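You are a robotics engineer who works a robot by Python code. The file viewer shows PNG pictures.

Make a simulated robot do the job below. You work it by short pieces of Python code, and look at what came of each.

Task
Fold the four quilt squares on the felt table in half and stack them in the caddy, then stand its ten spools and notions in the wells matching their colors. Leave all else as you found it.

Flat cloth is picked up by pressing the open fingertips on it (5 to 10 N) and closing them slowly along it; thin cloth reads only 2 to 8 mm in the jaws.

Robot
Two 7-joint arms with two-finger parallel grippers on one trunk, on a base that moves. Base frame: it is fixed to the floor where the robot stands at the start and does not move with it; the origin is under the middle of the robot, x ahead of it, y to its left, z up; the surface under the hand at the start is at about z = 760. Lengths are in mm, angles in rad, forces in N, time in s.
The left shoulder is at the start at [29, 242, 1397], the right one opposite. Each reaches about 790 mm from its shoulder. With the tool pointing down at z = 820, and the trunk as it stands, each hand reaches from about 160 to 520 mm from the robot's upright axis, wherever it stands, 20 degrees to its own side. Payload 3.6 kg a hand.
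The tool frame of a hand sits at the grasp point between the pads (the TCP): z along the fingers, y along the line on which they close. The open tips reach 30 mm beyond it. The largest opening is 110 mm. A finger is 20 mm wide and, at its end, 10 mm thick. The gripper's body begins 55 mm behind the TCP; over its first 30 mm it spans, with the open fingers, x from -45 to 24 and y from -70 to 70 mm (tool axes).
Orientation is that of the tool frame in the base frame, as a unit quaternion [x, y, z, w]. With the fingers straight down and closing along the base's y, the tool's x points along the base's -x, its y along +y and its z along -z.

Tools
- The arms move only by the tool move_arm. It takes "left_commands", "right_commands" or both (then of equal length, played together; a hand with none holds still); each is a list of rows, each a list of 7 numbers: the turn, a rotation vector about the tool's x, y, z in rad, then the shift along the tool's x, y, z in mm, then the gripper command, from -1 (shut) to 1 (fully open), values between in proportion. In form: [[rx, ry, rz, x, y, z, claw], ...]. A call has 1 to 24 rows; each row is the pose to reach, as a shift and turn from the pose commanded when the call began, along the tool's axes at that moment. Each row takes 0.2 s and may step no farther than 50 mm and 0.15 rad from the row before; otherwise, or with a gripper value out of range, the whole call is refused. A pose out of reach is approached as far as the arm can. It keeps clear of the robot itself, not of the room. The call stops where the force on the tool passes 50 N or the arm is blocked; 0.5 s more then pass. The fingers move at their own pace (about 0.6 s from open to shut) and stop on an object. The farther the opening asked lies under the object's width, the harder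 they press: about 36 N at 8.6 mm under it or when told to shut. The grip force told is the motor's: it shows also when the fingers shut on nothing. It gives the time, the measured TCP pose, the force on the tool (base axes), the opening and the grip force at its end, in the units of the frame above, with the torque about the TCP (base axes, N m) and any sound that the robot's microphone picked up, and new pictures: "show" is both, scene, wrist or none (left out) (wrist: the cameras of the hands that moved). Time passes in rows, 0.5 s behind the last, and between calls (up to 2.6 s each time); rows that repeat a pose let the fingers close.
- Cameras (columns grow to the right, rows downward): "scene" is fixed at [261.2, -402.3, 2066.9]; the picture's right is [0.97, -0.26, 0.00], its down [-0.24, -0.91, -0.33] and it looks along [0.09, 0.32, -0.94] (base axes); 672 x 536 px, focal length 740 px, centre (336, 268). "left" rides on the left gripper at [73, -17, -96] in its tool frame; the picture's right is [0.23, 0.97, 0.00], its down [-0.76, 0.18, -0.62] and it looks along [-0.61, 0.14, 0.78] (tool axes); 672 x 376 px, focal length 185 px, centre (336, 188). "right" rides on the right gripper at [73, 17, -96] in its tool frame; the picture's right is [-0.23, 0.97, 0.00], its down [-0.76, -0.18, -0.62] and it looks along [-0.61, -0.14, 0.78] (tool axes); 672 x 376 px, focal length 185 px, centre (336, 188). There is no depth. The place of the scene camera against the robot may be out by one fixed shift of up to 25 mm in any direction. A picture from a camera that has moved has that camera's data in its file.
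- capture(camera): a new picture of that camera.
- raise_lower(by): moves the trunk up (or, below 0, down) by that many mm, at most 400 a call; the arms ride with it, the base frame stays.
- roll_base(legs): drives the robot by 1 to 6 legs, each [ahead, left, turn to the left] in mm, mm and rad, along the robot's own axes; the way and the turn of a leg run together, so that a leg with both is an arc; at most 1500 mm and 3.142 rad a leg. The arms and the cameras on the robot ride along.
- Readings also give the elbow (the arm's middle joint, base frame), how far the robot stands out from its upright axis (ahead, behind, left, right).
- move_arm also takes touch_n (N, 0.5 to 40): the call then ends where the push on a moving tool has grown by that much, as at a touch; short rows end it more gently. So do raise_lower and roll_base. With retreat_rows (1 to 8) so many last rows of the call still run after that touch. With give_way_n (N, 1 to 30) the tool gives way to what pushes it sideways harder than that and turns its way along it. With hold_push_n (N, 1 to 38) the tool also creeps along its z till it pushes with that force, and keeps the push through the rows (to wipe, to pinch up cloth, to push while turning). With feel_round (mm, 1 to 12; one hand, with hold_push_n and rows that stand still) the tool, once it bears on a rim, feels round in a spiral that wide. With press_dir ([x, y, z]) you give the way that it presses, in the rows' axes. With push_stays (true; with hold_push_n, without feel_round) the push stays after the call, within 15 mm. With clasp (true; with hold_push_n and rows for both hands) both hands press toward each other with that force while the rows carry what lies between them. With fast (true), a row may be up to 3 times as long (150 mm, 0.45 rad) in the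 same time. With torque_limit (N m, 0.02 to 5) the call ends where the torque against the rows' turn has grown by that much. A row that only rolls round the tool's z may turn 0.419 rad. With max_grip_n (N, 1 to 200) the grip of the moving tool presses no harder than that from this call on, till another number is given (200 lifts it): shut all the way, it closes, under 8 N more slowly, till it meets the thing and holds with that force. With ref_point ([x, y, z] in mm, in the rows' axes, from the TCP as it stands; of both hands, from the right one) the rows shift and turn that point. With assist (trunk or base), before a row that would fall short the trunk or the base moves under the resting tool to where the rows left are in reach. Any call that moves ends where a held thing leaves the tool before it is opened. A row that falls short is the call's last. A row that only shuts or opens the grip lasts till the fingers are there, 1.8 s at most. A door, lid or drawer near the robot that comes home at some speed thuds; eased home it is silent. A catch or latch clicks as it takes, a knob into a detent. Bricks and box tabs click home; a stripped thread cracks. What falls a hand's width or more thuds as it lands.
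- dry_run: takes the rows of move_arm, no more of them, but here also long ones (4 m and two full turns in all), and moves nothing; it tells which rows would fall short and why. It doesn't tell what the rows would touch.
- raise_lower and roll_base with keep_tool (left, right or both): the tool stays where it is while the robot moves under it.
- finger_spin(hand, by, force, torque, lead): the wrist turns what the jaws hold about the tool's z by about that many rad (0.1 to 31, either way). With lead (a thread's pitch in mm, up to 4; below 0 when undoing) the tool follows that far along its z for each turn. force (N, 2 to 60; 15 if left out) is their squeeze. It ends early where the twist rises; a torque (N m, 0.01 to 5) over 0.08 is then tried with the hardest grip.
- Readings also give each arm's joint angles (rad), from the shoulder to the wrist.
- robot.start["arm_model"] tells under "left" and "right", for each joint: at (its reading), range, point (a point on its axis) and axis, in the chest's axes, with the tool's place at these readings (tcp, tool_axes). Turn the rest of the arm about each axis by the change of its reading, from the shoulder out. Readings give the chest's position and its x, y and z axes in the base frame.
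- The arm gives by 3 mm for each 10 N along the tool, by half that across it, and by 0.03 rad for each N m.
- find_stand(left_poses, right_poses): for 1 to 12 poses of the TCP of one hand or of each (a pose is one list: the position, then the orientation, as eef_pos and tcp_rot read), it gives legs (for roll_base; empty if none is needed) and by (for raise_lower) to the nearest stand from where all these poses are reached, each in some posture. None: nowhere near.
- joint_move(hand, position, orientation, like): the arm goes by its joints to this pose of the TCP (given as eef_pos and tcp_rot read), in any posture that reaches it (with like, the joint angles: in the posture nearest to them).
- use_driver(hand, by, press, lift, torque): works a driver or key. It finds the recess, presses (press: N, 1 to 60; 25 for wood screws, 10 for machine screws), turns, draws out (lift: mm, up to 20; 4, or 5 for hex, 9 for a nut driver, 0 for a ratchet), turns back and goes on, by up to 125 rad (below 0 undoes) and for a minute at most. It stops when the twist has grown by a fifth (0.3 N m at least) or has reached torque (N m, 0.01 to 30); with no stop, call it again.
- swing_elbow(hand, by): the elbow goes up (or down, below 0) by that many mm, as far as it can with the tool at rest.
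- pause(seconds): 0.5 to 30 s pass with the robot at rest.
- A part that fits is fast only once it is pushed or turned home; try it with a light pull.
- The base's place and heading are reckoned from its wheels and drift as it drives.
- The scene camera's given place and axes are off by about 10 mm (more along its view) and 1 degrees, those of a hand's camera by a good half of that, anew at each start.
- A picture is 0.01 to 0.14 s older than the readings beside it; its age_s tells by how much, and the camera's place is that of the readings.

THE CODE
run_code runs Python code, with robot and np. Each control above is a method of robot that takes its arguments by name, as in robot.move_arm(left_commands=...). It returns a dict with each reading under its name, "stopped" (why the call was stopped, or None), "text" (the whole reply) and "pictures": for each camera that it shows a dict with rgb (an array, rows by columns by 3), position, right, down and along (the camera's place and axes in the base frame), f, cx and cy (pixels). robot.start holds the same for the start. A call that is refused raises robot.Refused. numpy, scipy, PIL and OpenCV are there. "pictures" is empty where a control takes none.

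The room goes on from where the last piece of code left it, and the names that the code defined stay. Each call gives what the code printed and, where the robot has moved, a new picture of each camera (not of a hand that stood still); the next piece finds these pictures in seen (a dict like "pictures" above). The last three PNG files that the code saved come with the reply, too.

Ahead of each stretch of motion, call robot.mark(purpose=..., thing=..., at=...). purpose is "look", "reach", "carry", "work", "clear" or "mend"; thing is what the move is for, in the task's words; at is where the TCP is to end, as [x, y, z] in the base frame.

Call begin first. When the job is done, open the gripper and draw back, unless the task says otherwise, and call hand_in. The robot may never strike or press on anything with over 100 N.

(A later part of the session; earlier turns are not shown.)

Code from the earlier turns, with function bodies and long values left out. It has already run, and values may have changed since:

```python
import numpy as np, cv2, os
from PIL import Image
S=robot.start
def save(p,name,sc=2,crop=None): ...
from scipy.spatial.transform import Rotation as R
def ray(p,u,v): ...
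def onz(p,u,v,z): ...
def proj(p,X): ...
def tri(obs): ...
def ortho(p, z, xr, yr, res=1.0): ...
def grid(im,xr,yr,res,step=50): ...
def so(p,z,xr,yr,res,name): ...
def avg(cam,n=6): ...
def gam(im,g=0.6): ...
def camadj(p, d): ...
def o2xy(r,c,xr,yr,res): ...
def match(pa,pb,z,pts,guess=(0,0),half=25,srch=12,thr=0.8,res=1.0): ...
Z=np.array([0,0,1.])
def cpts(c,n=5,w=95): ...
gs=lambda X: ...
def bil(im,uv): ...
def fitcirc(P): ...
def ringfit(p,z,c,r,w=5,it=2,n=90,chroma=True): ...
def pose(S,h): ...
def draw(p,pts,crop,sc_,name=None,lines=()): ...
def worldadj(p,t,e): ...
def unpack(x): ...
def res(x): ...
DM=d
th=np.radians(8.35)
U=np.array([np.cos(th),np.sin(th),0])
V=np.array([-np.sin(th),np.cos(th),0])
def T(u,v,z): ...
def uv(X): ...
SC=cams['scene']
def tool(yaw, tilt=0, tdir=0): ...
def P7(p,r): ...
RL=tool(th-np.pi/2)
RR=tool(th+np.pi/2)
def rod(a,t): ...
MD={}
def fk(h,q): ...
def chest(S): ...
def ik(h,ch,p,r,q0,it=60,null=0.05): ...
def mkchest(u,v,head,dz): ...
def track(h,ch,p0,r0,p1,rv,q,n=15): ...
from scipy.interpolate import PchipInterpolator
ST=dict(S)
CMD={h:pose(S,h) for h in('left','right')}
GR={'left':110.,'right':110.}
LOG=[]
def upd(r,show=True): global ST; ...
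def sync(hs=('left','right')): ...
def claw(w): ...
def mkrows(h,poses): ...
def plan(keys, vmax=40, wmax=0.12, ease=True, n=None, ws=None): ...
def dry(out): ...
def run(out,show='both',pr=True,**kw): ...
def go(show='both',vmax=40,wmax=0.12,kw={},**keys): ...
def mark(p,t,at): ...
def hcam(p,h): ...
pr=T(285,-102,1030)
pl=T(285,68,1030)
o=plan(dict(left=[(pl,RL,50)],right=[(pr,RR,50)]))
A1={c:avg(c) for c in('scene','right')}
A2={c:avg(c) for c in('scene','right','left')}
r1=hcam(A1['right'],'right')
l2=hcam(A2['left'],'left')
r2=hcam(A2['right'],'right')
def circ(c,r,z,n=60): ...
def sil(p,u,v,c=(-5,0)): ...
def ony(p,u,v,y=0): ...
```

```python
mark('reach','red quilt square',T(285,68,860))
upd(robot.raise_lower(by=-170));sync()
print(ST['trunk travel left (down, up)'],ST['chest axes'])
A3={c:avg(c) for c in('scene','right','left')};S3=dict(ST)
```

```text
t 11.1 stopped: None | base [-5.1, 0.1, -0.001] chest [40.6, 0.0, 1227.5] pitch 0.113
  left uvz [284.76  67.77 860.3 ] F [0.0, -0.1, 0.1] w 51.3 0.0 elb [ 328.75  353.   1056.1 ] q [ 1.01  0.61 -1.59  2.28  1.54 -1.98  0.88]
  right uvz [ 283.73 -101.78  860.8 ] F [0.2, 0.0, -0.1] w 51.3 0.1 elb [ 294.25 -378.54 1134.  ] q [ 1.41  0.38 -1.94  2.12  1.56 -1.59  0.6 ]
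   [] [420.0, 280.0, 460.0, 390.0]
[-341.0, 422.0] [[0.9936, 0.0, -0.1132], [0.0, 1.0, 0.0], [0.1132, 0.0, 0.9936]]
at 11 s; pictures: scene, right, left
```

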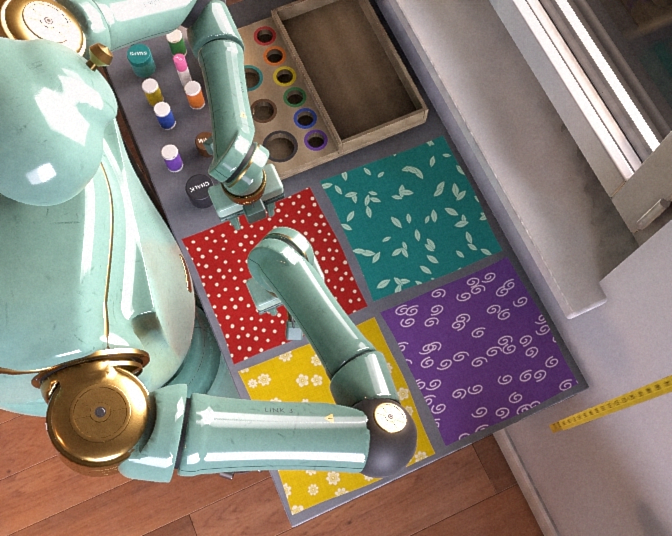

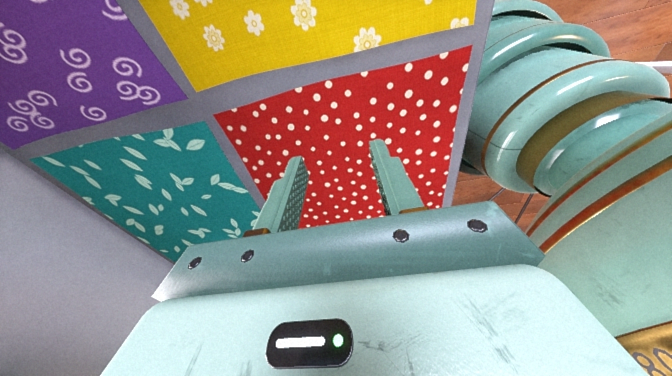

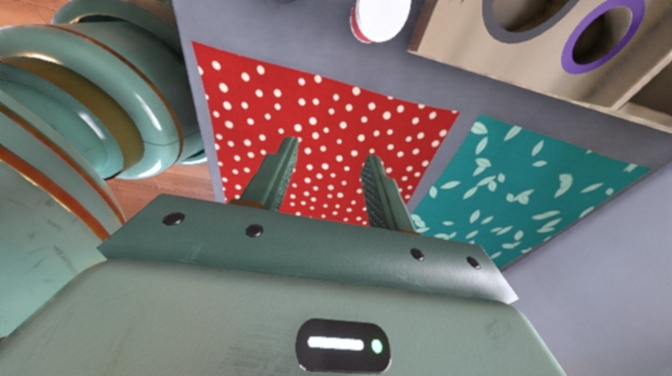

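```python
r3=hcam(A3['right'],'right');l3=hcam(A3['left'],'left')
save(gam(A3['right']['rgb'],0.8),'r.png',5,(420,0,672,300))
im=gam(A3['left']['rgb'],0.8);save(im,'l.png',5,(0,0,240,300))
def orthoT(p,z,ur,vr,res=0.5):
    us=np.arange(ur[1],ur[0],-res);vs=np.arange(vr[1],vr[0],-res)
    A,B=np.meshgrid(us,vs,indexing='ij');P=A[...,None]*U+B[...,None]*V+Z*z
    q=proj(p,P).astype(np.float32)-0.5;q[(P-p['position'])@p['along']<=0]=-10
    return cv2.remap(p['rgb'],q[...,0].copy(),q[...,1].copy(),cv2.INTER_CUBIC)
def oT(p,z,ur,vr,res=0.5,step=50): return grid(orthoT(p,z,ur,vr,res),ur,vr,res,step)
ims=[oT(p,760,(140,450),(-170,130),0.6) for p in (l2,r2,l3,r3)]
Image.fromarray(np.vstack([np.hstack(ims[:2]),np.hstack(ims[2:])])).save('s.png')
for nm,p in (('l2',l2),('r2',r2),('l3',l3),('r3',r3)):
    m=match(p,camadj(A1['scene'],DM['scene']),760,cpts(T(285,-17,0)[:2],7)+cpts(T(285,-288,0)[:2])+cpts(T(557,-17,0)[:2]),(0,0),half=20,srch=10,thr=0.9)
    D=np.array([uv(x[4]-x[3]) for x in m]);print(nm,len(m),D.mean(0),D.std(0))
```

```text
l2 26 [-2.27  0.11] [1.03 1.33]
r2 21 [7.23 3.8 ] [2.4  1.22]
l3 20 [-1.25 -1.68] [1.19 0.59]
r3 6 [4.49 2.46] [2.55 0.93]
at 11 s; pictures: r.png, l.png, s.png
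```

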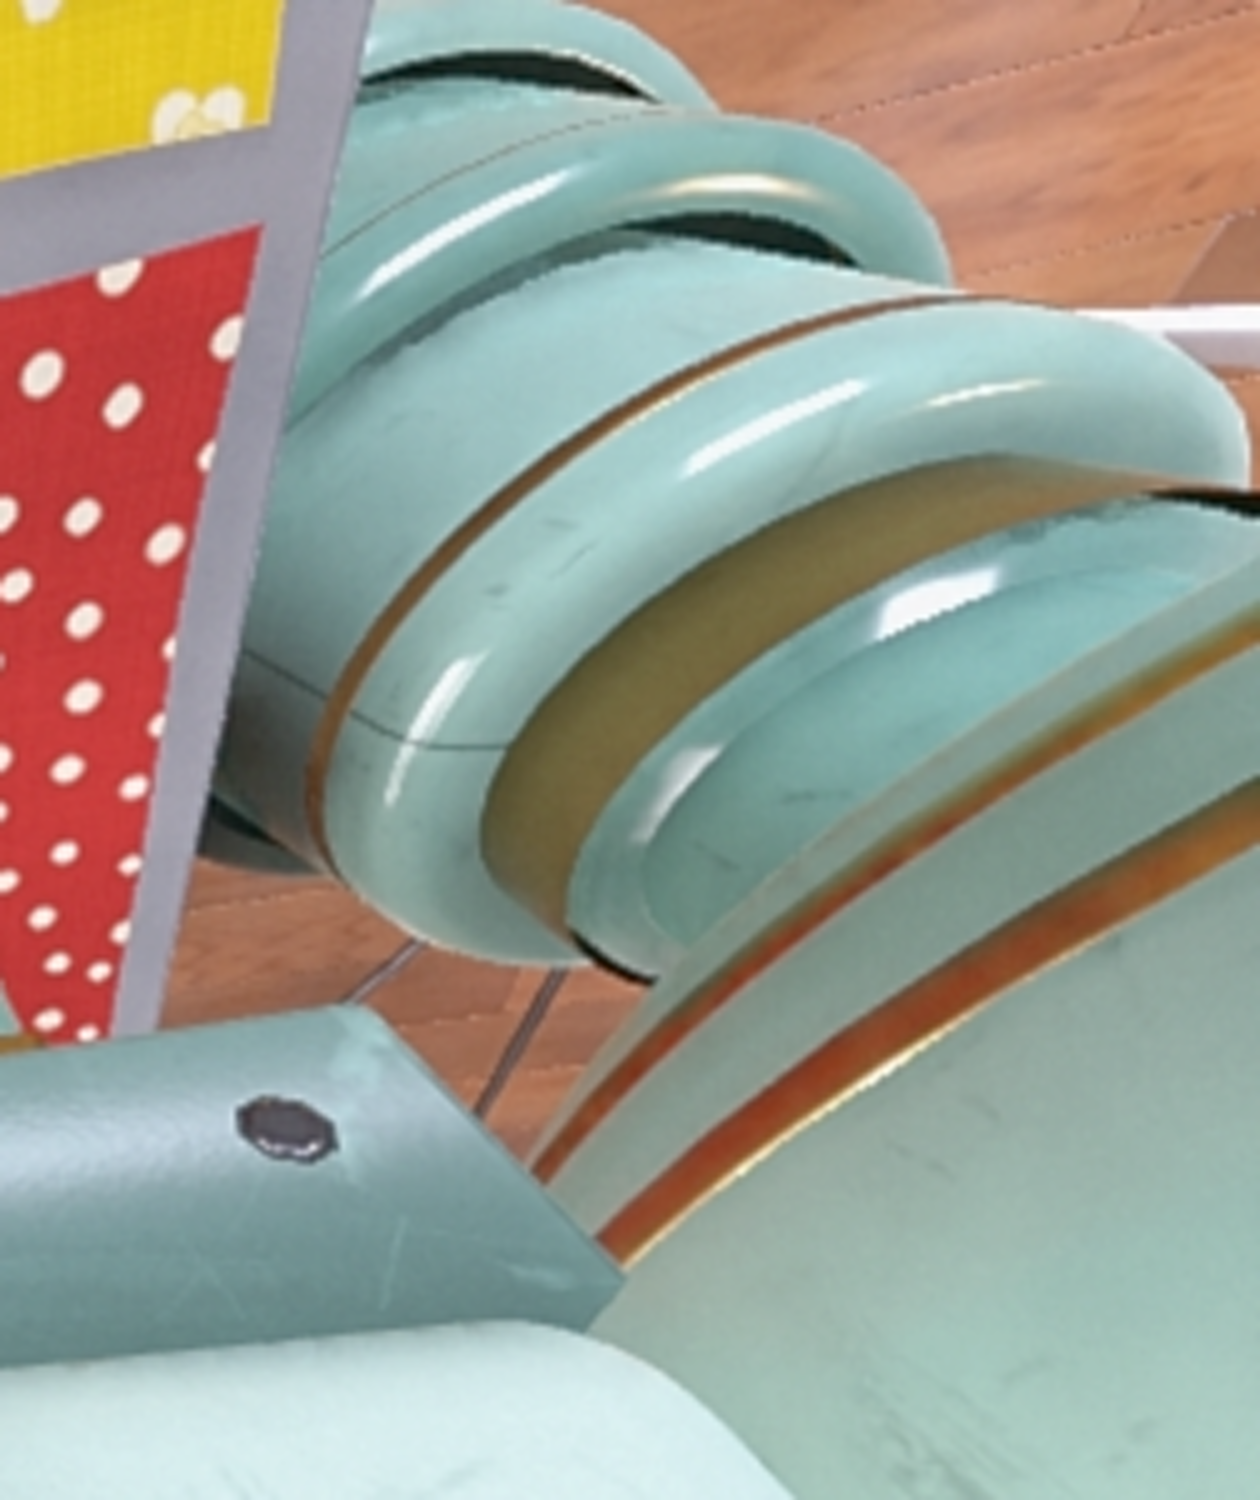

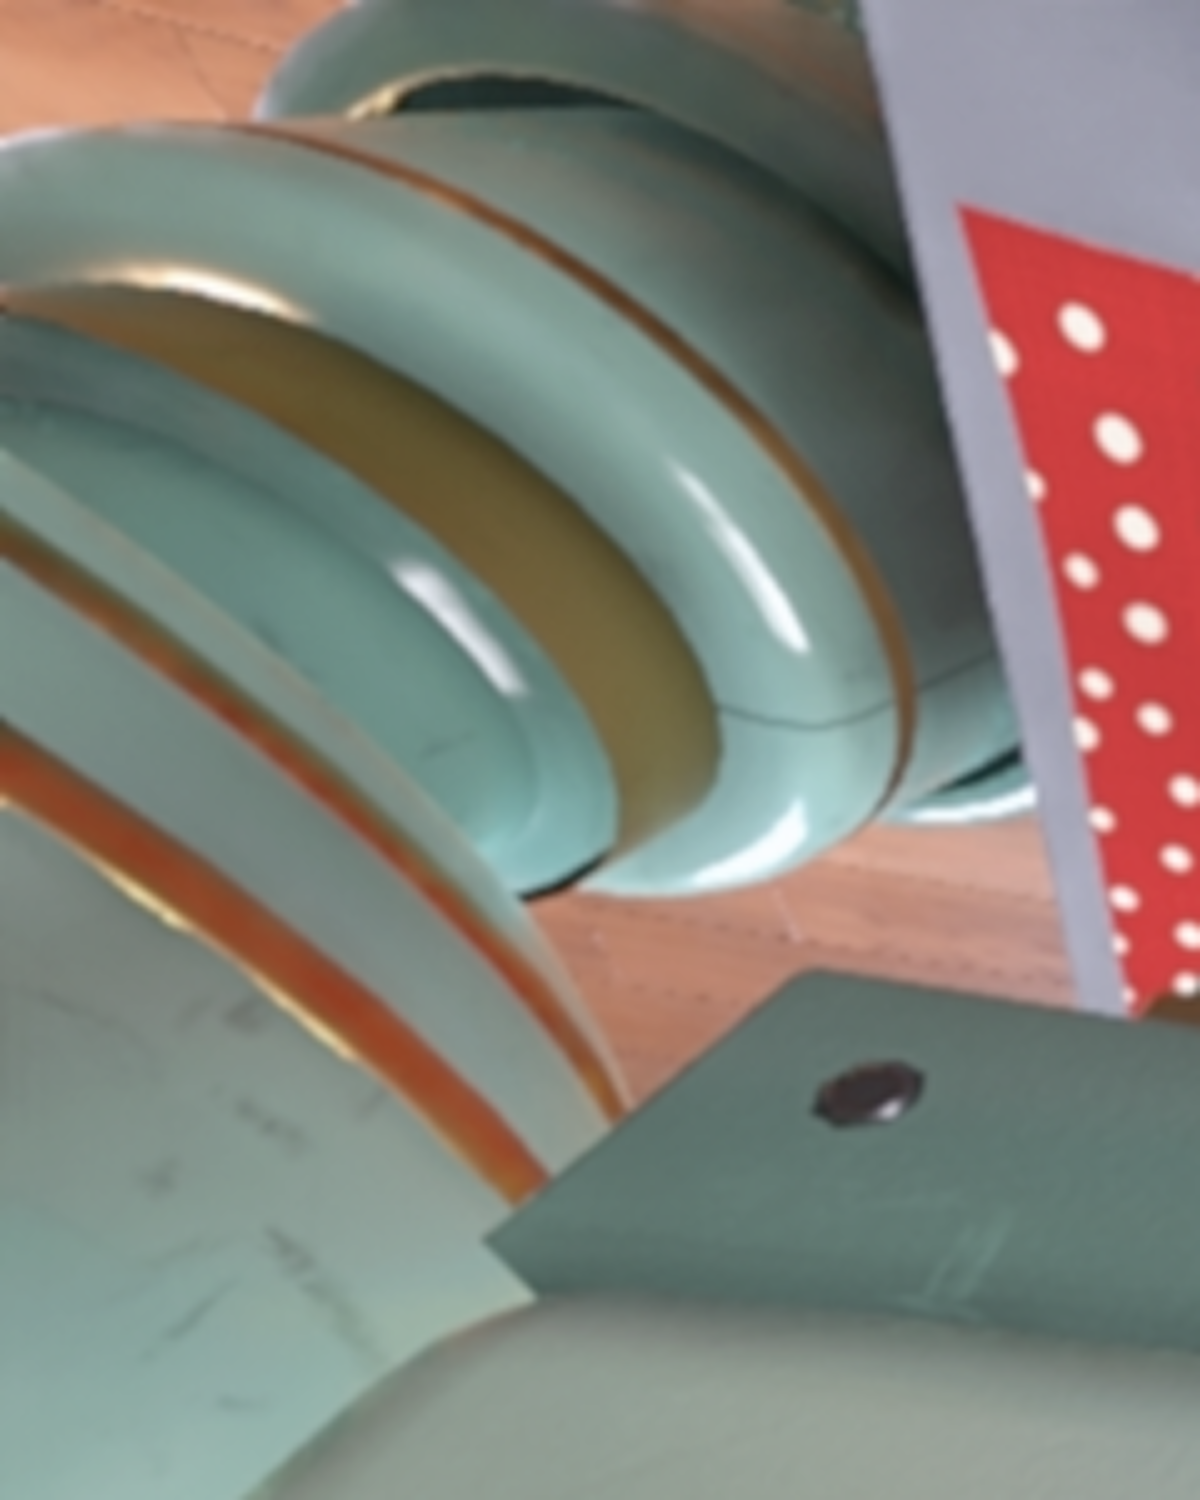

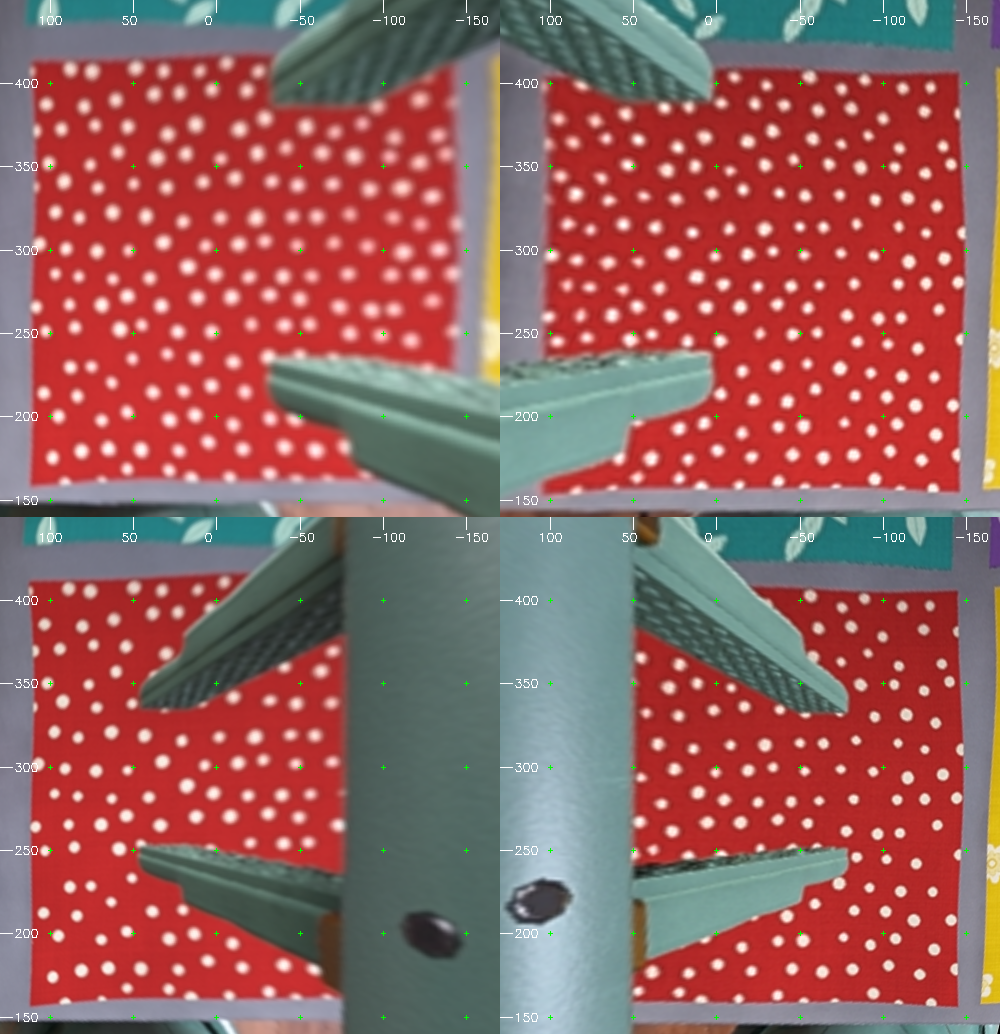

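```python
for a,b in (((420+508/5,745/5),(718/5,705/5)),((420+335/5,695/5),(905/5,700/5))): print(tri([(r3,*a),(l3,*b)]))
for u,v in ((1255,540),(1000,700),(700,930),(535,1160),(1255,630),(900,850),(545,1175),(1255,810),(900,1020),(610,1250)): print('Rc',u,v,ony(r3,420+u/5,v/5))
for u,v in ((0,445),(250,640),(520,895),(625,1100),(0,540),(400,870),(610,1110),(0,760),(300,990),(530,1190)): print('Lc',u,v,ony(l3,u/5,v/5))
def mkchest(u,v,head,dz):
    pit=0.0248+0.0885*(-dz/170);fx=14.4+31.3*(-dz/170)
    Rz=R.from_euler('z',th+head);return T(u,v,1397+dz)+Rz.apply([fx,0,0]),(Rz*R.from_euler('y',pit)).as_matrix()
def ttool(h,tilt=0,lean=0):
    # tilt: tips point toward +u ; lean: tips point toward +v
    return R.from_rotvec(U*lean)*R.from_rotvec(-V*tilt)*(RL if h=='left' else RR)
QN={h:ST[h+'_joint angles'] for h in('left','right')}
def wristd(h,ch,p,r):
    sh=ch[0]+ch[1]@MD[h]['pt'][1];w=p-190*r.as_matrix()[:,2];return np.linalg.norm(w-sh)
x,Rm,P,A=fk('left',[0,0,0,0.035,0,0,0]);print('max',np.linalg.norm(P[5]-P[1]),[ (a,round(np.linalg.norm(fk('left',[0,0,0,a,0,0,0])[2][5]-P[1]))) for a in (0.3,0.5,0.7,1,2,2.3,2.5)])
d_=np.radians
for dz in (-170,-230):
  for (u,v,hd) in ((-5,0,0),(0,100,0),(0,100,10),(0,100,20),(15,130,10),(15,130,15)):
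    ch=mkchest(u,v,d_(hd),dz);s=''
    for (tu,tz,tl) in ((640,900,35),(545,785,30)):
        s+=' | '+' '.join('%d'%wristd(h,ch,T(tu,305+sg*80,tz)-30*ttool(h,d_(tl)).as_matrix()[:,2],ttool(h,d_(tl))) for h,sg in(('left',1),('right',-1)))
    print('caddy',dz,u,v,hd,s)
for dz in (-170,-230):
  for nm,(cu,cv_),sts in (('teal',(557,-17),((-5,0,0),(15,0,0),(0,100,10),(15,60,0))),('purple',(558,-289),((-5,0,-8),(15,-100,-10),(15,-100,-20),(15,-150,-10))),('yellow',(285,-288),((-5,0,-8),(15,-100,-10),(15,-100,-20),(15,-100,-30),(15,-150,-10)))):
    for (u,v,hd) in sts:
        ch=mkchest(u,v,d_(hd),dz)
        print(nm,dz,u,v,hd,[round(wristd(h,ch,T(cu,cv_+sg*80,790),ttool(h))) for h,sg in(('left',1),('right',-1))])
```

```text
(array([ 60.5 ,  -2.9 , 736.35]), [array([-0.8, -0.1]), array([-0.9,  0.1])])
(array([ 85.39,  -5.39, 706.23]), [array([-0.1, -0. ]), array([-0.1,  0. ])])
Rc 1255 540 [-249.12    0.    635.09]
Rc 1000 700 [-70.83   0.   726.94]
Rc 700 930 [ 75.69   0.   809.58]
Rc 535 1160 [147.03   0.   862.24]
Rc 1255 630 [-167.83    0.    698.47]
Rc 900 850 [ 16.05   0.   787.76]
Rc 545 1175 [147.73   0.   865.13]
Rc 1255 810 [-60.99   0.   781.75]
Rc 900 1020 [ 66.34   0.   836.55]
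Rc 610 1250 [148.95   0.   878.46]
Lc 0 445 [-86.46   0.   723.16]
Lc 250 640 [ -3.97   0.   763.3 ]
Lc 520 895 [ 82.96   0.   812.09]
Lc 625 1100 [128.14   0.   849.38]
Lc 0 540 [-52.73  -0.   754.63]
Lc 400 870 [ 65.45   0.   813.14]
Lc 610 1110 [127.81   0.   851.74]
Lc 0 760 [  7.36   0.   810.69]
Lc 300 990 [ 77.72   0.   842.08]
Lc 530 1190 [129.54   0.   867.55]
max 600.8624390914548 [(0.3, 602), (0.5, 596), (0.7, 584), (1, 555), (2, 374), (2.3, 299), (2.5, 246)]
caddy -170 -5 0 0  | 497 667 | 472 648
caddy -170 0 100 0  | 473 597 | 448 577
caddy -170 0 100 10  | 513 557 | 483 542
caddy -170 0 100 20  | 555 516 | 521 505
caddy -170 15 130 10  | 498 528 | 469 514
caddy -170 15 130 15  | 519 507 | 488 496
caddy -230 -5 0 0  | 472 648 | 434 621
caddy -230 0 100 0  | 447 577 | 407 546
caddy -230 0 100 10  | 489 535 | 445 509
caddy -230 0 100 20  | 532 492 | 485 470
caddy -230 15 130 10  | 473 505 | 430 479
caddy -230 15 130 15  | 495 483 | 450 460
teal -170 -5 0 0 [582, 573]
teal -170 15 0 0 [565, 555]
teal -170 0 100 10 [654, 514]
teal -170 15 60 0 [587, 543]
purple -170 -5 0 -8 [685, 598]
purple -170 15 -100 -10 [603, 576]
purple -170 15 -100 -20 [564, 616]
purple -170 15 -150 -10 [577, 576]
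yellow -170 -5 0 -8 [537, 376]
yellow -170 15 -100 -10 [446, 349]
yellow -170 15 -100 -20 [417, 381]
yellow -170 15 -100 -30 [387, 416]
yellow -170 15 -150 -10 [410, 350]
teal -230 -5 0 0 [550, 540]
teal -230 15 0 0 [532, 522]
teal -230 0 100 10 [626, 478]
teal -230 15 60 0 [555, 508]
purple -230 -5 0 -8 [657, 566]
purple -230 15 -100 -10 [572, 543]
purple -230 15 -100 -20 [530, 584]
purple -230 15 -150 -10 [544, 543]
yellow -230 -5 0 -8 [507, 331]
yellow -230 15 -100 -10 [410, 301]
yellow -230 15 -100 -20 [378, 337]
yellow -230 15 -100 -30 [345, 374]
yellow -230 15 -150 -10 [371, 302]
at 11 s; pictures: none, as the robot has not moved
```

```python
mark('reach','red quilt square',T(286.5,68,790))
go(show='none',vmax=25,left=[(T(286.5,68,798),RL,50)],right=[(T(281.8,-102,798),RR,50)])
def still(n,ws=None,hs=('left','right')): return {h:[(CMD[h][0],CMD[h][1],GR[h] if ws is None else ws[i]) for i in range(n)] for h in hs}
r=run(still(6),hold_push_n=7)
for h in('left','right'): print(h,uv(ST[h+'_wrist_torque']),ST[h+'_tcp_rot'])
```

```text
t 12.4 stopped: None | base [-5.1, 0.1, -0.001] chest [41.3, -0.1, 1227.3] pitch 0.114
  left uvz [286.65  67.59 797.5 ] F [-0.1, -0.3, 0.0] w 51.3 0.0 elb [ 303.68  353.65 1027.  ] q [ 0.88  0.6  -1.61  2.12  1.32 -1.83  0.7 ]
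  right uvz [ 282.6  -101.92  797.6 ] F [0.0, -0.2, 0.1] w 51.3 0.2 elb [ 278.86 -372.54 1092.2 ] q [ 1.26  0.36 -1.98  1.98  1.39 -1.5   0.51]
   ["left joints allow a turn about the tool's z of: [3.84, -2.967]", "right joints allow a turn about the tool's z of: [2.443, -3.665]"] [400.0, 280.0, 460.0, 390.0]
t 14.0 stopped: None | base [-5.1, 0.1, -0.001] chest [40.4, 0.2, 1227.5] pitch 0.113
  left uvz [286.85  67.56 792.5 ] F [-0.4, 1.5, 7.5] w 48.6 1.8 elb [ 301.6   353.95 1025.1 ] q [ 0.87  0.6  -1.61  2.1   1.3  -1.81  0.69]
  right uvz [ 281.75 -101.49  789.1 ] F [-0.6, -1.2, 10.2] w 49.0 2.1 elb [ 277.2  -370.08 1086.  ] q [ 1.24  0.36 -1.98  1.95  1.38 -1.48  0.5 ]
   ["left joints allow a turn about the tool's z of: [3.84, -2.443]", "right joints allow a turn about the tool's z of: [2.618, -3.665]"] [400.0, 280.0, 460.0, 390.0]
left [0.09 0.01 0.03] [0.653, 0.757, -0.001, 0.002]
right [-0.05  0.18  0.01] [0.757, -0.653, -0.001, 0.001]
at 14 s; pictures: scene, right, left
```

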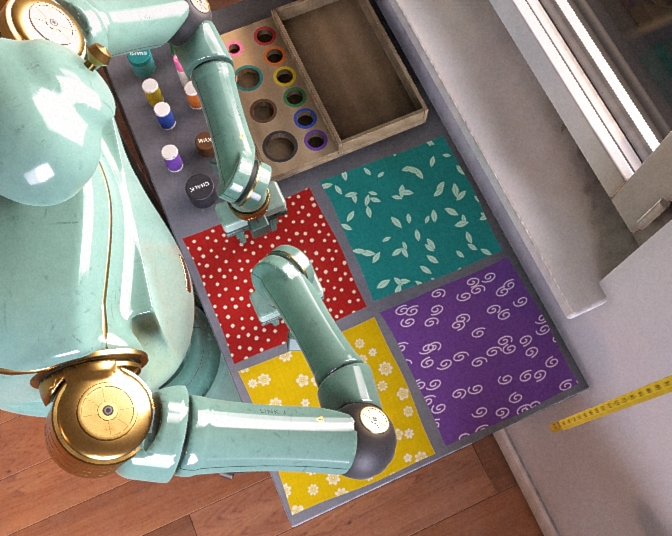

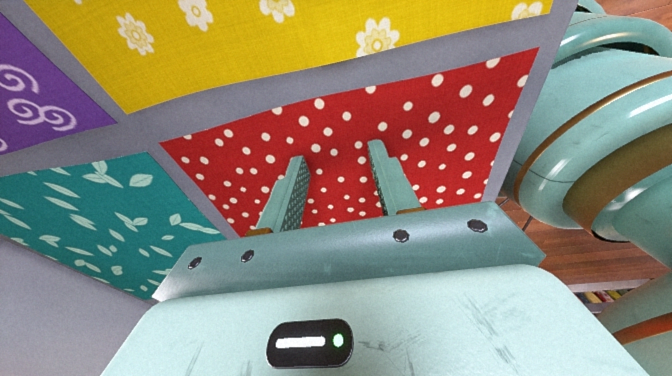

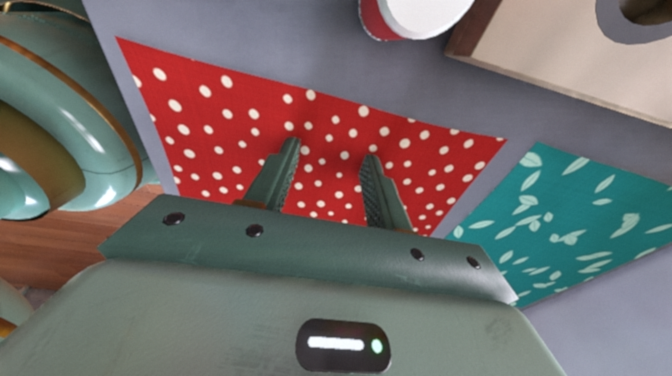

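```python
mark('work','red quilt square',ST['left_eef_pos'])
ws=[50,46,42,38,34,30,26,22,18,14,9,4,0,0]
o=still(len(ws),ws)
o['right']=[(p,R.from_rotvec(V*0.007)*r,w) for p,r,w in o['right']]
r=run(o,hold_push_n=7)
for h in('left','right'): print(h,uv(ST[h+'_wrist_torque']),ST[h+'_tcp_rot'])
save(r['pictures']['left'],'l.png',2);save(r['pictures']['right'],'r.png',2);save(r['pictures']['scene'],'s.png',4,(160,160,400,380))
```

```text
t 23.8 stopped: None | base [-5.1, 0.1, -0.001] chest [40.7, 0.2, 1227.5] pitch 0.113
  left uvz [286.99  67.13 792.5 ] F [0.7, 0.3, 9.0] w 8.8 16.6 elb [ 301.6   353.95 1025.1 ] q [ 0.86  0.6  -1.61  2.1   1.29 -1.8   0.69]
  right uvz [ 282.13 -101.65  789.2 ] F [1.5, -0.1, 7.3] w 8.5 17.8 elb [ 277.07 -370.97 1085.9 ] q [ 1.24  0.36 -1.98  1.95  1.38 -1.48  0.49]
   ["left joints allow a turn about the tool's z of: [3.84, -2.443]", "right joints allow a turn about the tool's z of: [2.618, -3.491]"] [400.0, 280.0, 460.0, 390.0]
left [ 0.08 -0.01  0.01] [0.653, 0.758, -0.001, 0.004]
right [ 0.02 -0.   -0.01] [0.758, -0.652, -0.001, 0.0]
at 24 s; pictures: scene, right, left, l.png, r.png, s.png
```

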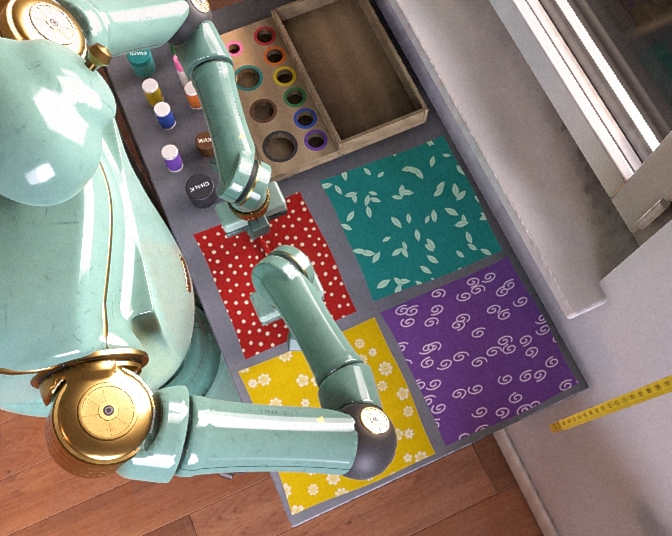

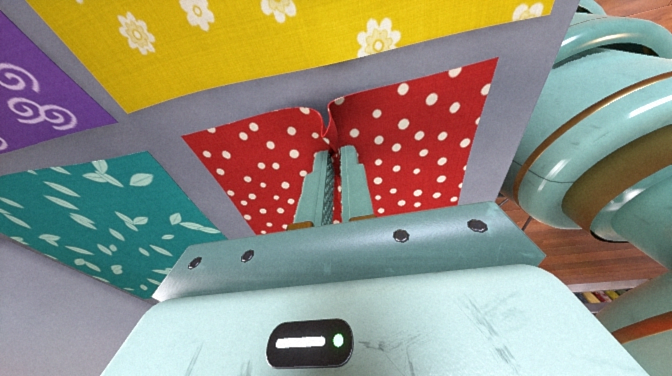

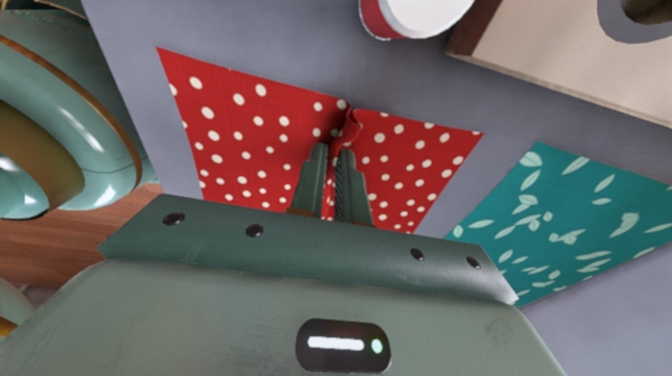

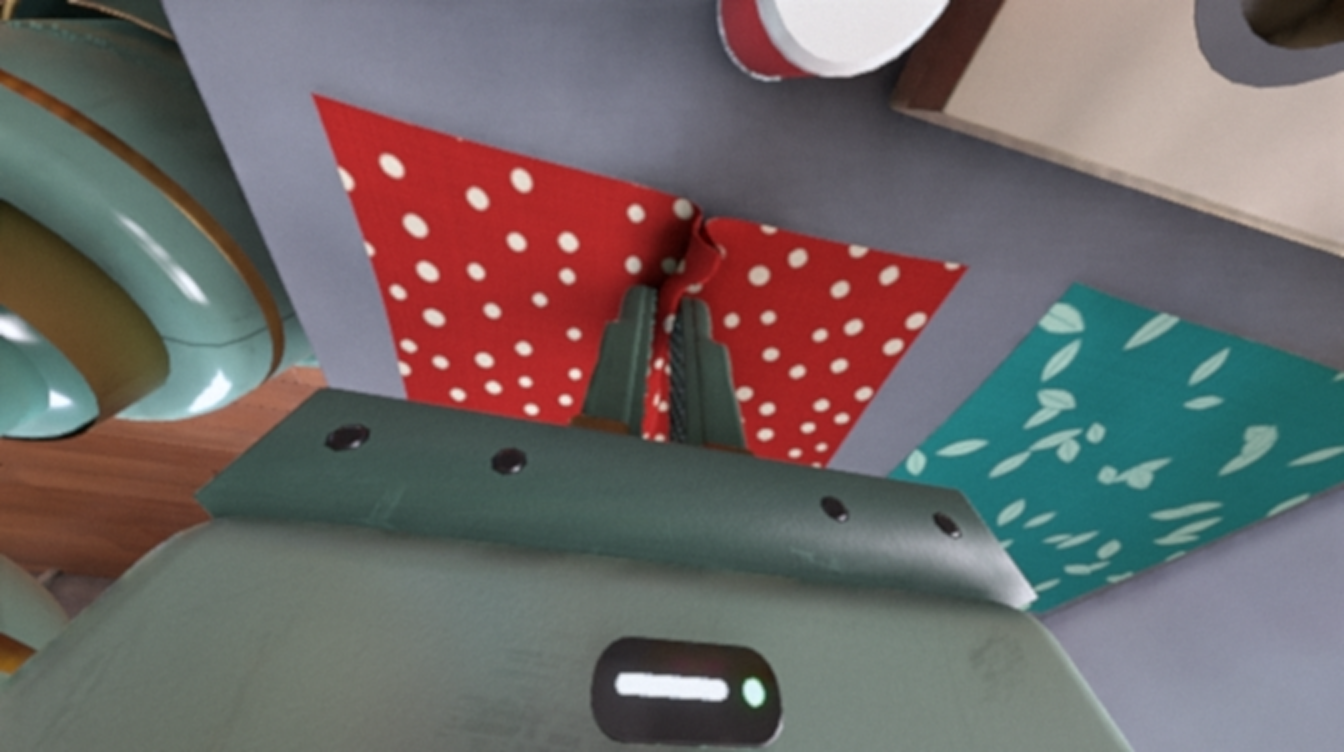

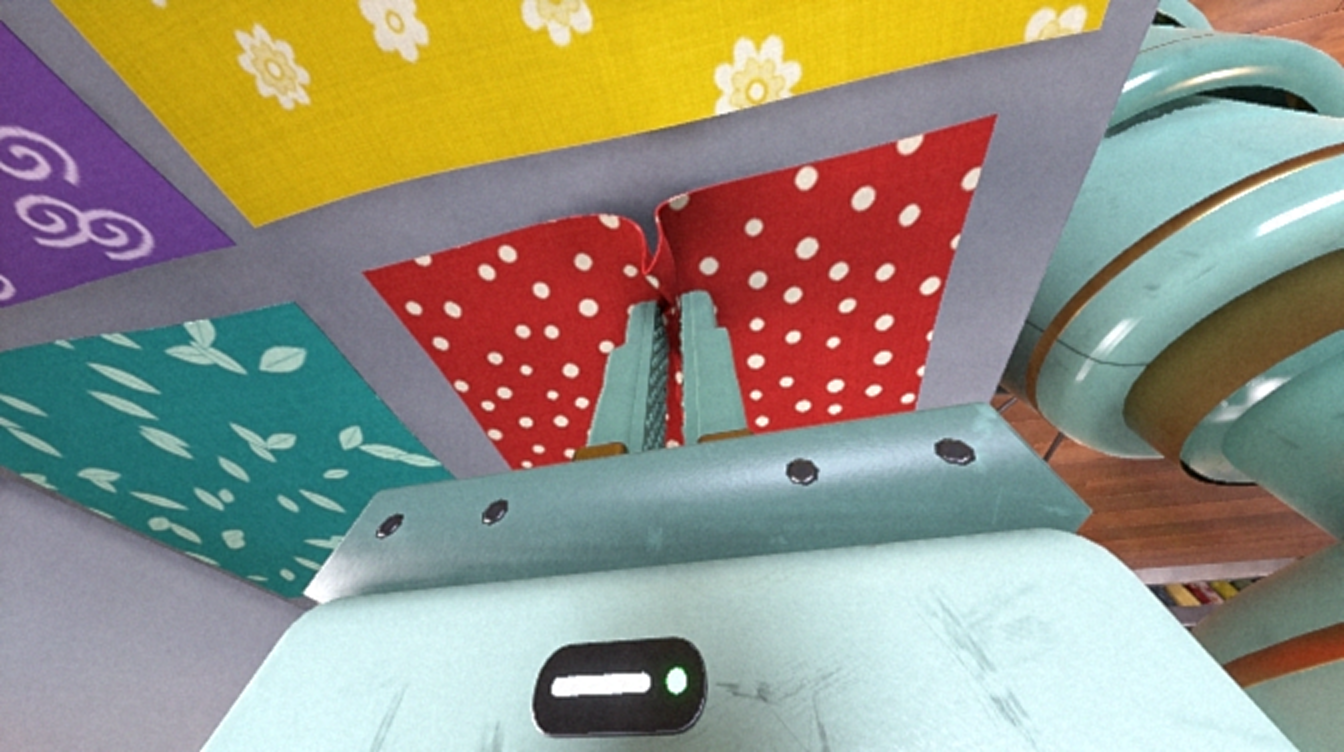

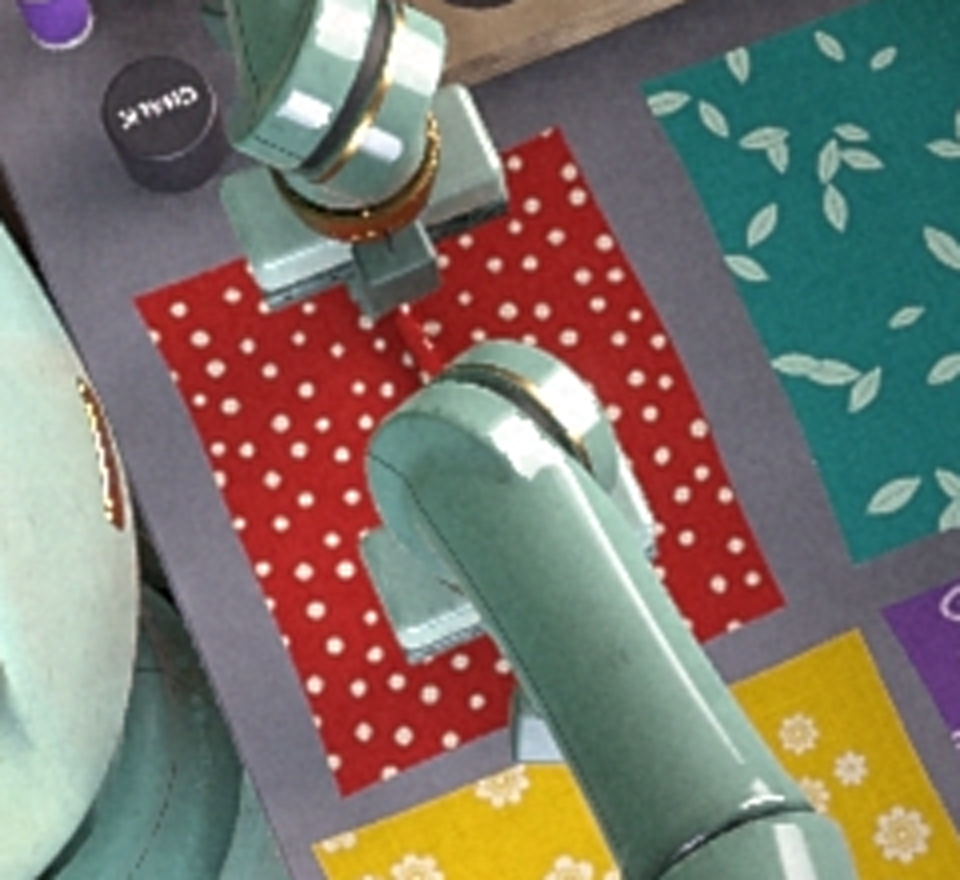

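```python
def pair(u,v,z,tilt=0,w=0,sp=169.,du=4.8,dz=3.3,yaw=0):
    # u,v,z: middle between the two pairs of finger tips
    out={}
    Ry=R.from_euler('z',yaw)
    for h,sg in(('left',1),('right',-1)):
        r=Ry*ttool(h,tilt)
        if h=='right': r=R.from_rotvec(V*0.007)*r
        out[h]=(T(u,v,z)+Ry.apply(T(sg*du/2,sg*sp/2,sg*dz/2))-30*r.as_matrix()[:,2],r,w)
    return out
def keys(*ps): return {h:[p[h] for p in ps] for h in('left','right')}
k=keys(pair(285,-17,800),pair(295,-17,875),pair(350,-17,935),pair(470,-17,955))
o=plan(k,vmax=26);print(len(o['left']));dry(o)
mark('work','red quilt square',k['left'][-1][0])
r=run(o)
save(r['pictures']['left'],'l.png',2);save(r['pictures']['right'],'r.png',2);save(r['pictures']['scene'],'s.png',4,(240,100,480,340))
```

```text
16
every row is in reach
t 27.5 stopped: None | base [-5.1, 0.1, -0.001] chest [41.3, 0.4, 1228.3] pitch 0.113
  left uvz [472.34  67.02 982.7 ] F [-0.1, -0.1, -0.2] w 2.0 36.0 elb [ 377.4   338.79 1145.  ] q [ 1.36  0.58 -1.33  1.82  2.04 -2.09  0.48]
  right uvz [ 469.33 -102.24  979.2 ] F [-0.3, -0.1, 0.0] w 2.4 35.9 elb [ 322.03 -346.24 1211.9 ] q [ 1.65  0.27 -1.71  1.53  2.09 -1.72  0.08]
   ["left joints allow a turn about the tool's z of: [3.84, -3.142]", "right joints allow a turn about the tool's z of: [3.491, -3.316]"] [540.0, 280.0, 460.0, 360.0]
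at 28 s; pictures: scene, right, left, l.png, r.png, s.png
```

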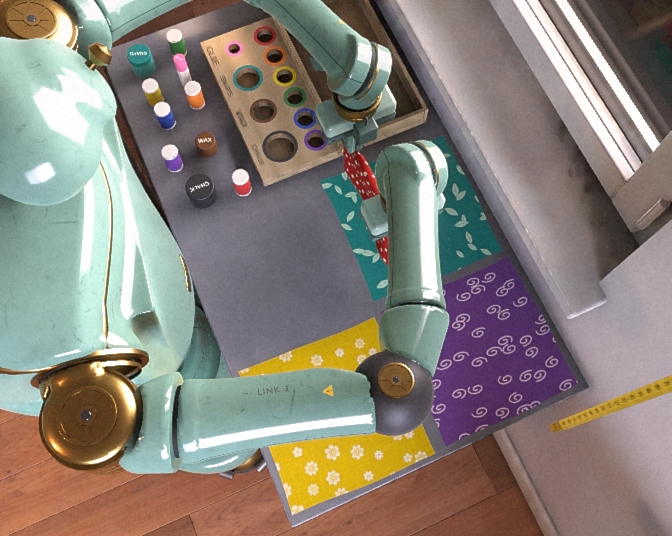

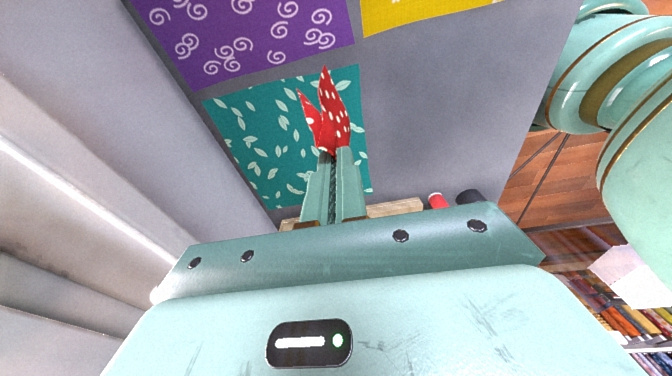

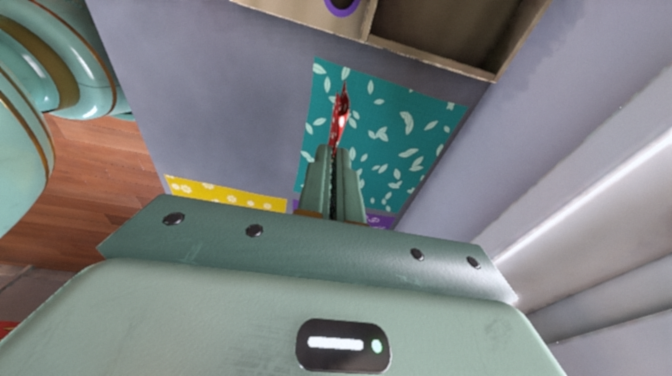

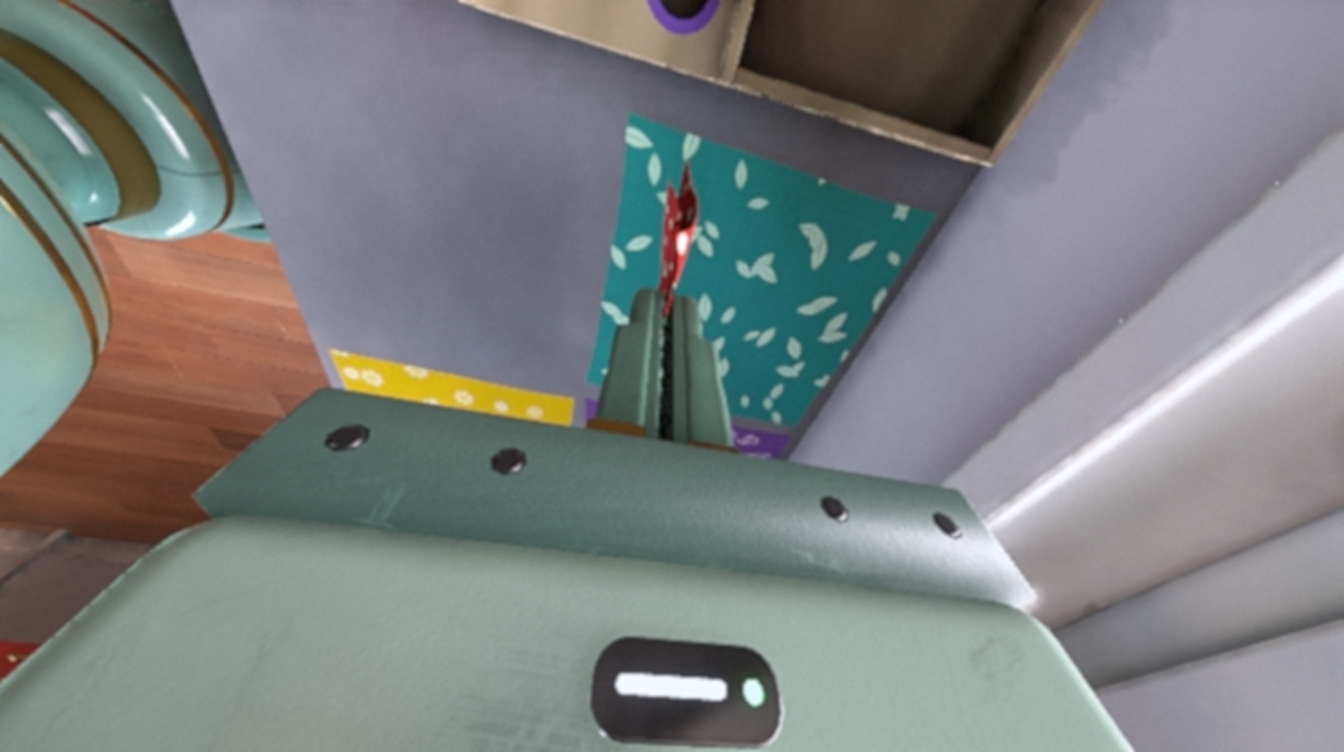

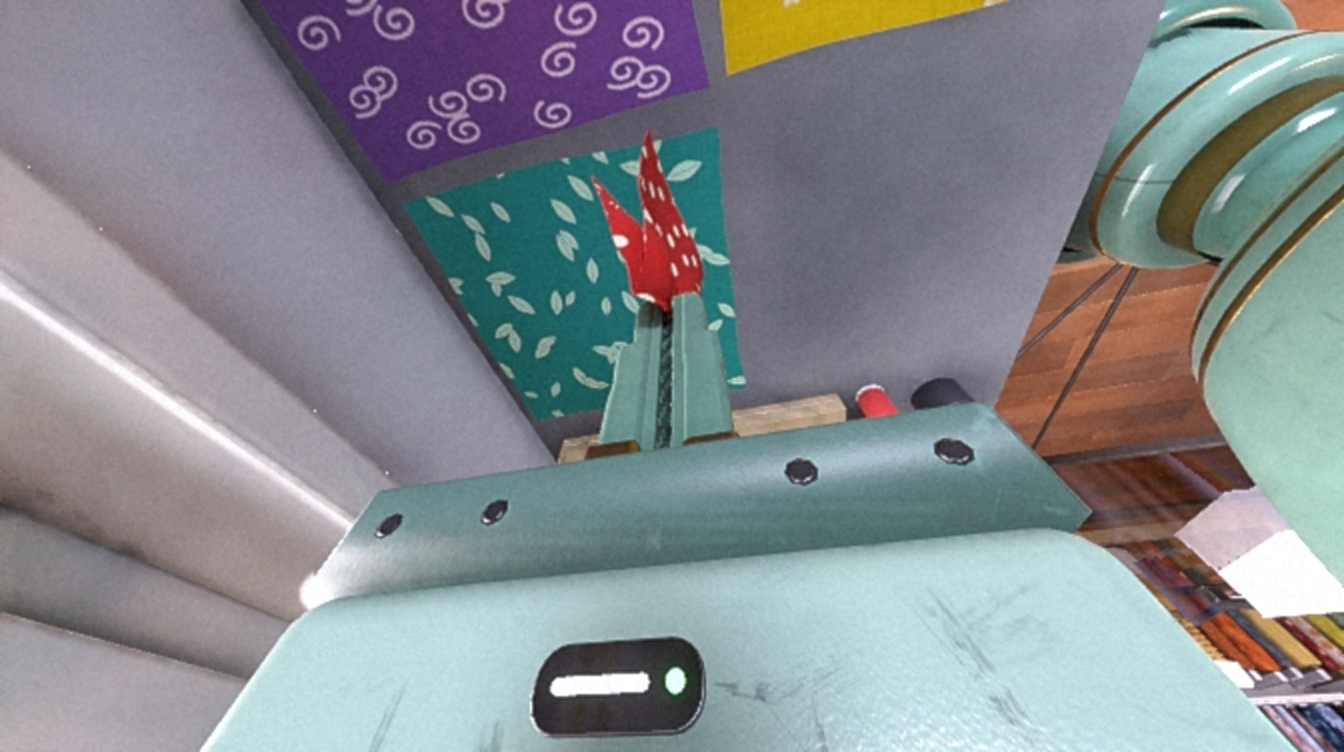

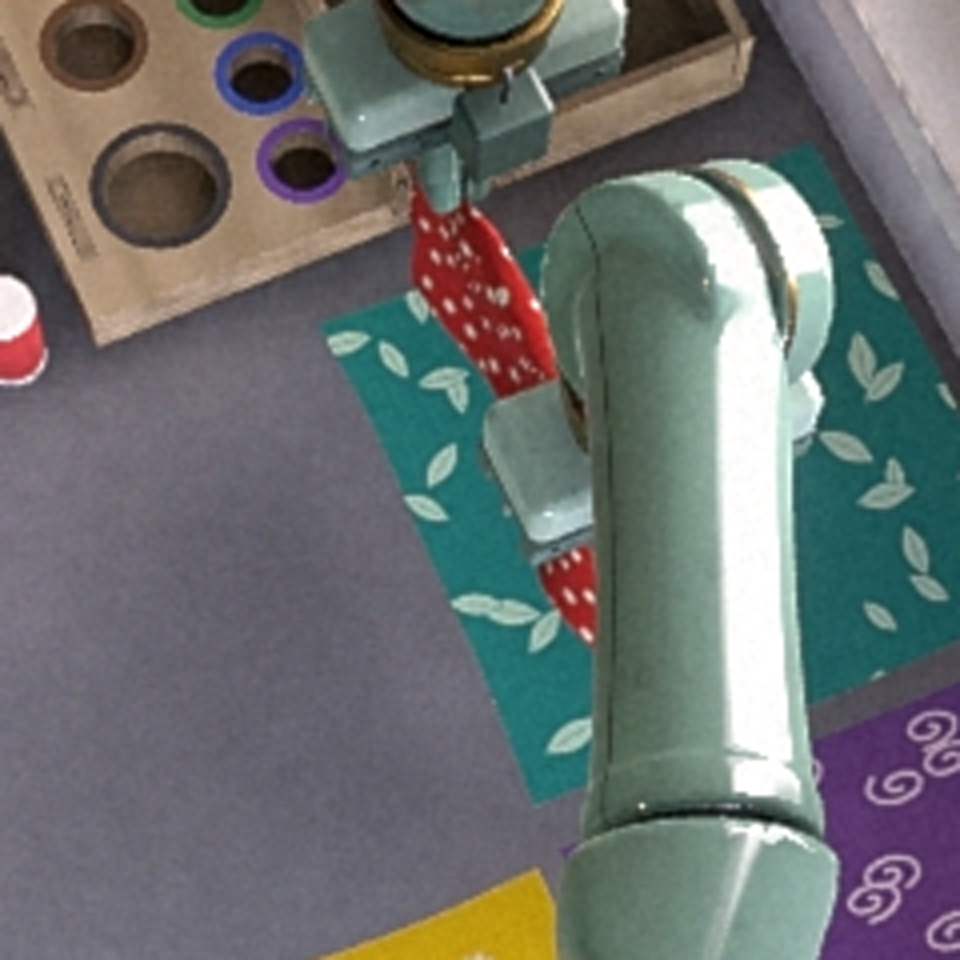

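```python
pL=hcam(r['pictures']['left'],'left');pR=hcam(r['pictures']['right'],'right')
for c in ((648,130),(592,176)): X,e_=tri([(pR,c[0]/2,c[1]/2),(SC,240+590/4,100+642/4)]);print(uv(X),e_)
def line2(p,u,v): o,d=ray(p,u,v);return np.array([o@U,o[2]]),np.array([d@U,d[2]])
def cross2(a,b):
    t=np.linalg.solve(np.stack([a[1],-b[1]],1),b[0]-a[0]);return a[0]+a[1]*t[0]
for nm,s_ in (('top edge',(1290,567)),('low edge',(1270,567))):
    for c in ((200,318),(170,405),(100,560)):
        print(nm,c,cross2(line2(SC,s_[0]/2.5,s_[1]/2.5),line2(pR,c[0]/2,c[1]/2)))
    for c in ((1150,320),(1170,415)):
        print(nm,'L',c,cross2(line2(SC,s_[0]/2.5,s_[1]/2.5),line2(pL,c[0]/2,c[1]/2)))
save(gam(SC['rgb'],1.3),'s.png',5,(420,120,672,340))
```

```text
[ 443.79 -158.22 1004.57] [array([46.7, 23.4]), array([11.6,  2.5])]
[ 421.8  -182.18 1132.45] [array([-61. ,  20.9]), array([13. , -6.8])]
top edge (200, 318) [651.16 944.14]
top edge (170, 405) [635.42 982.83]
top edge (100, 560) [ 616.43 1029.52]
top edge L (1150, 320) [643.56 962.83]
top edge L (1170, 415) [629.62 997.1 ]
low edge (200, 318) [635.56 954.52]
low edge (170, 405) [621.54 989.91]
low edge (100, 560) [ 604.51 1032.9 ]
low edge L (1150, 320) [628.38 972.64]
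low edge L (1170, 415) [ 616.02 1003.84]
at 28 s; pictures: s.png
```

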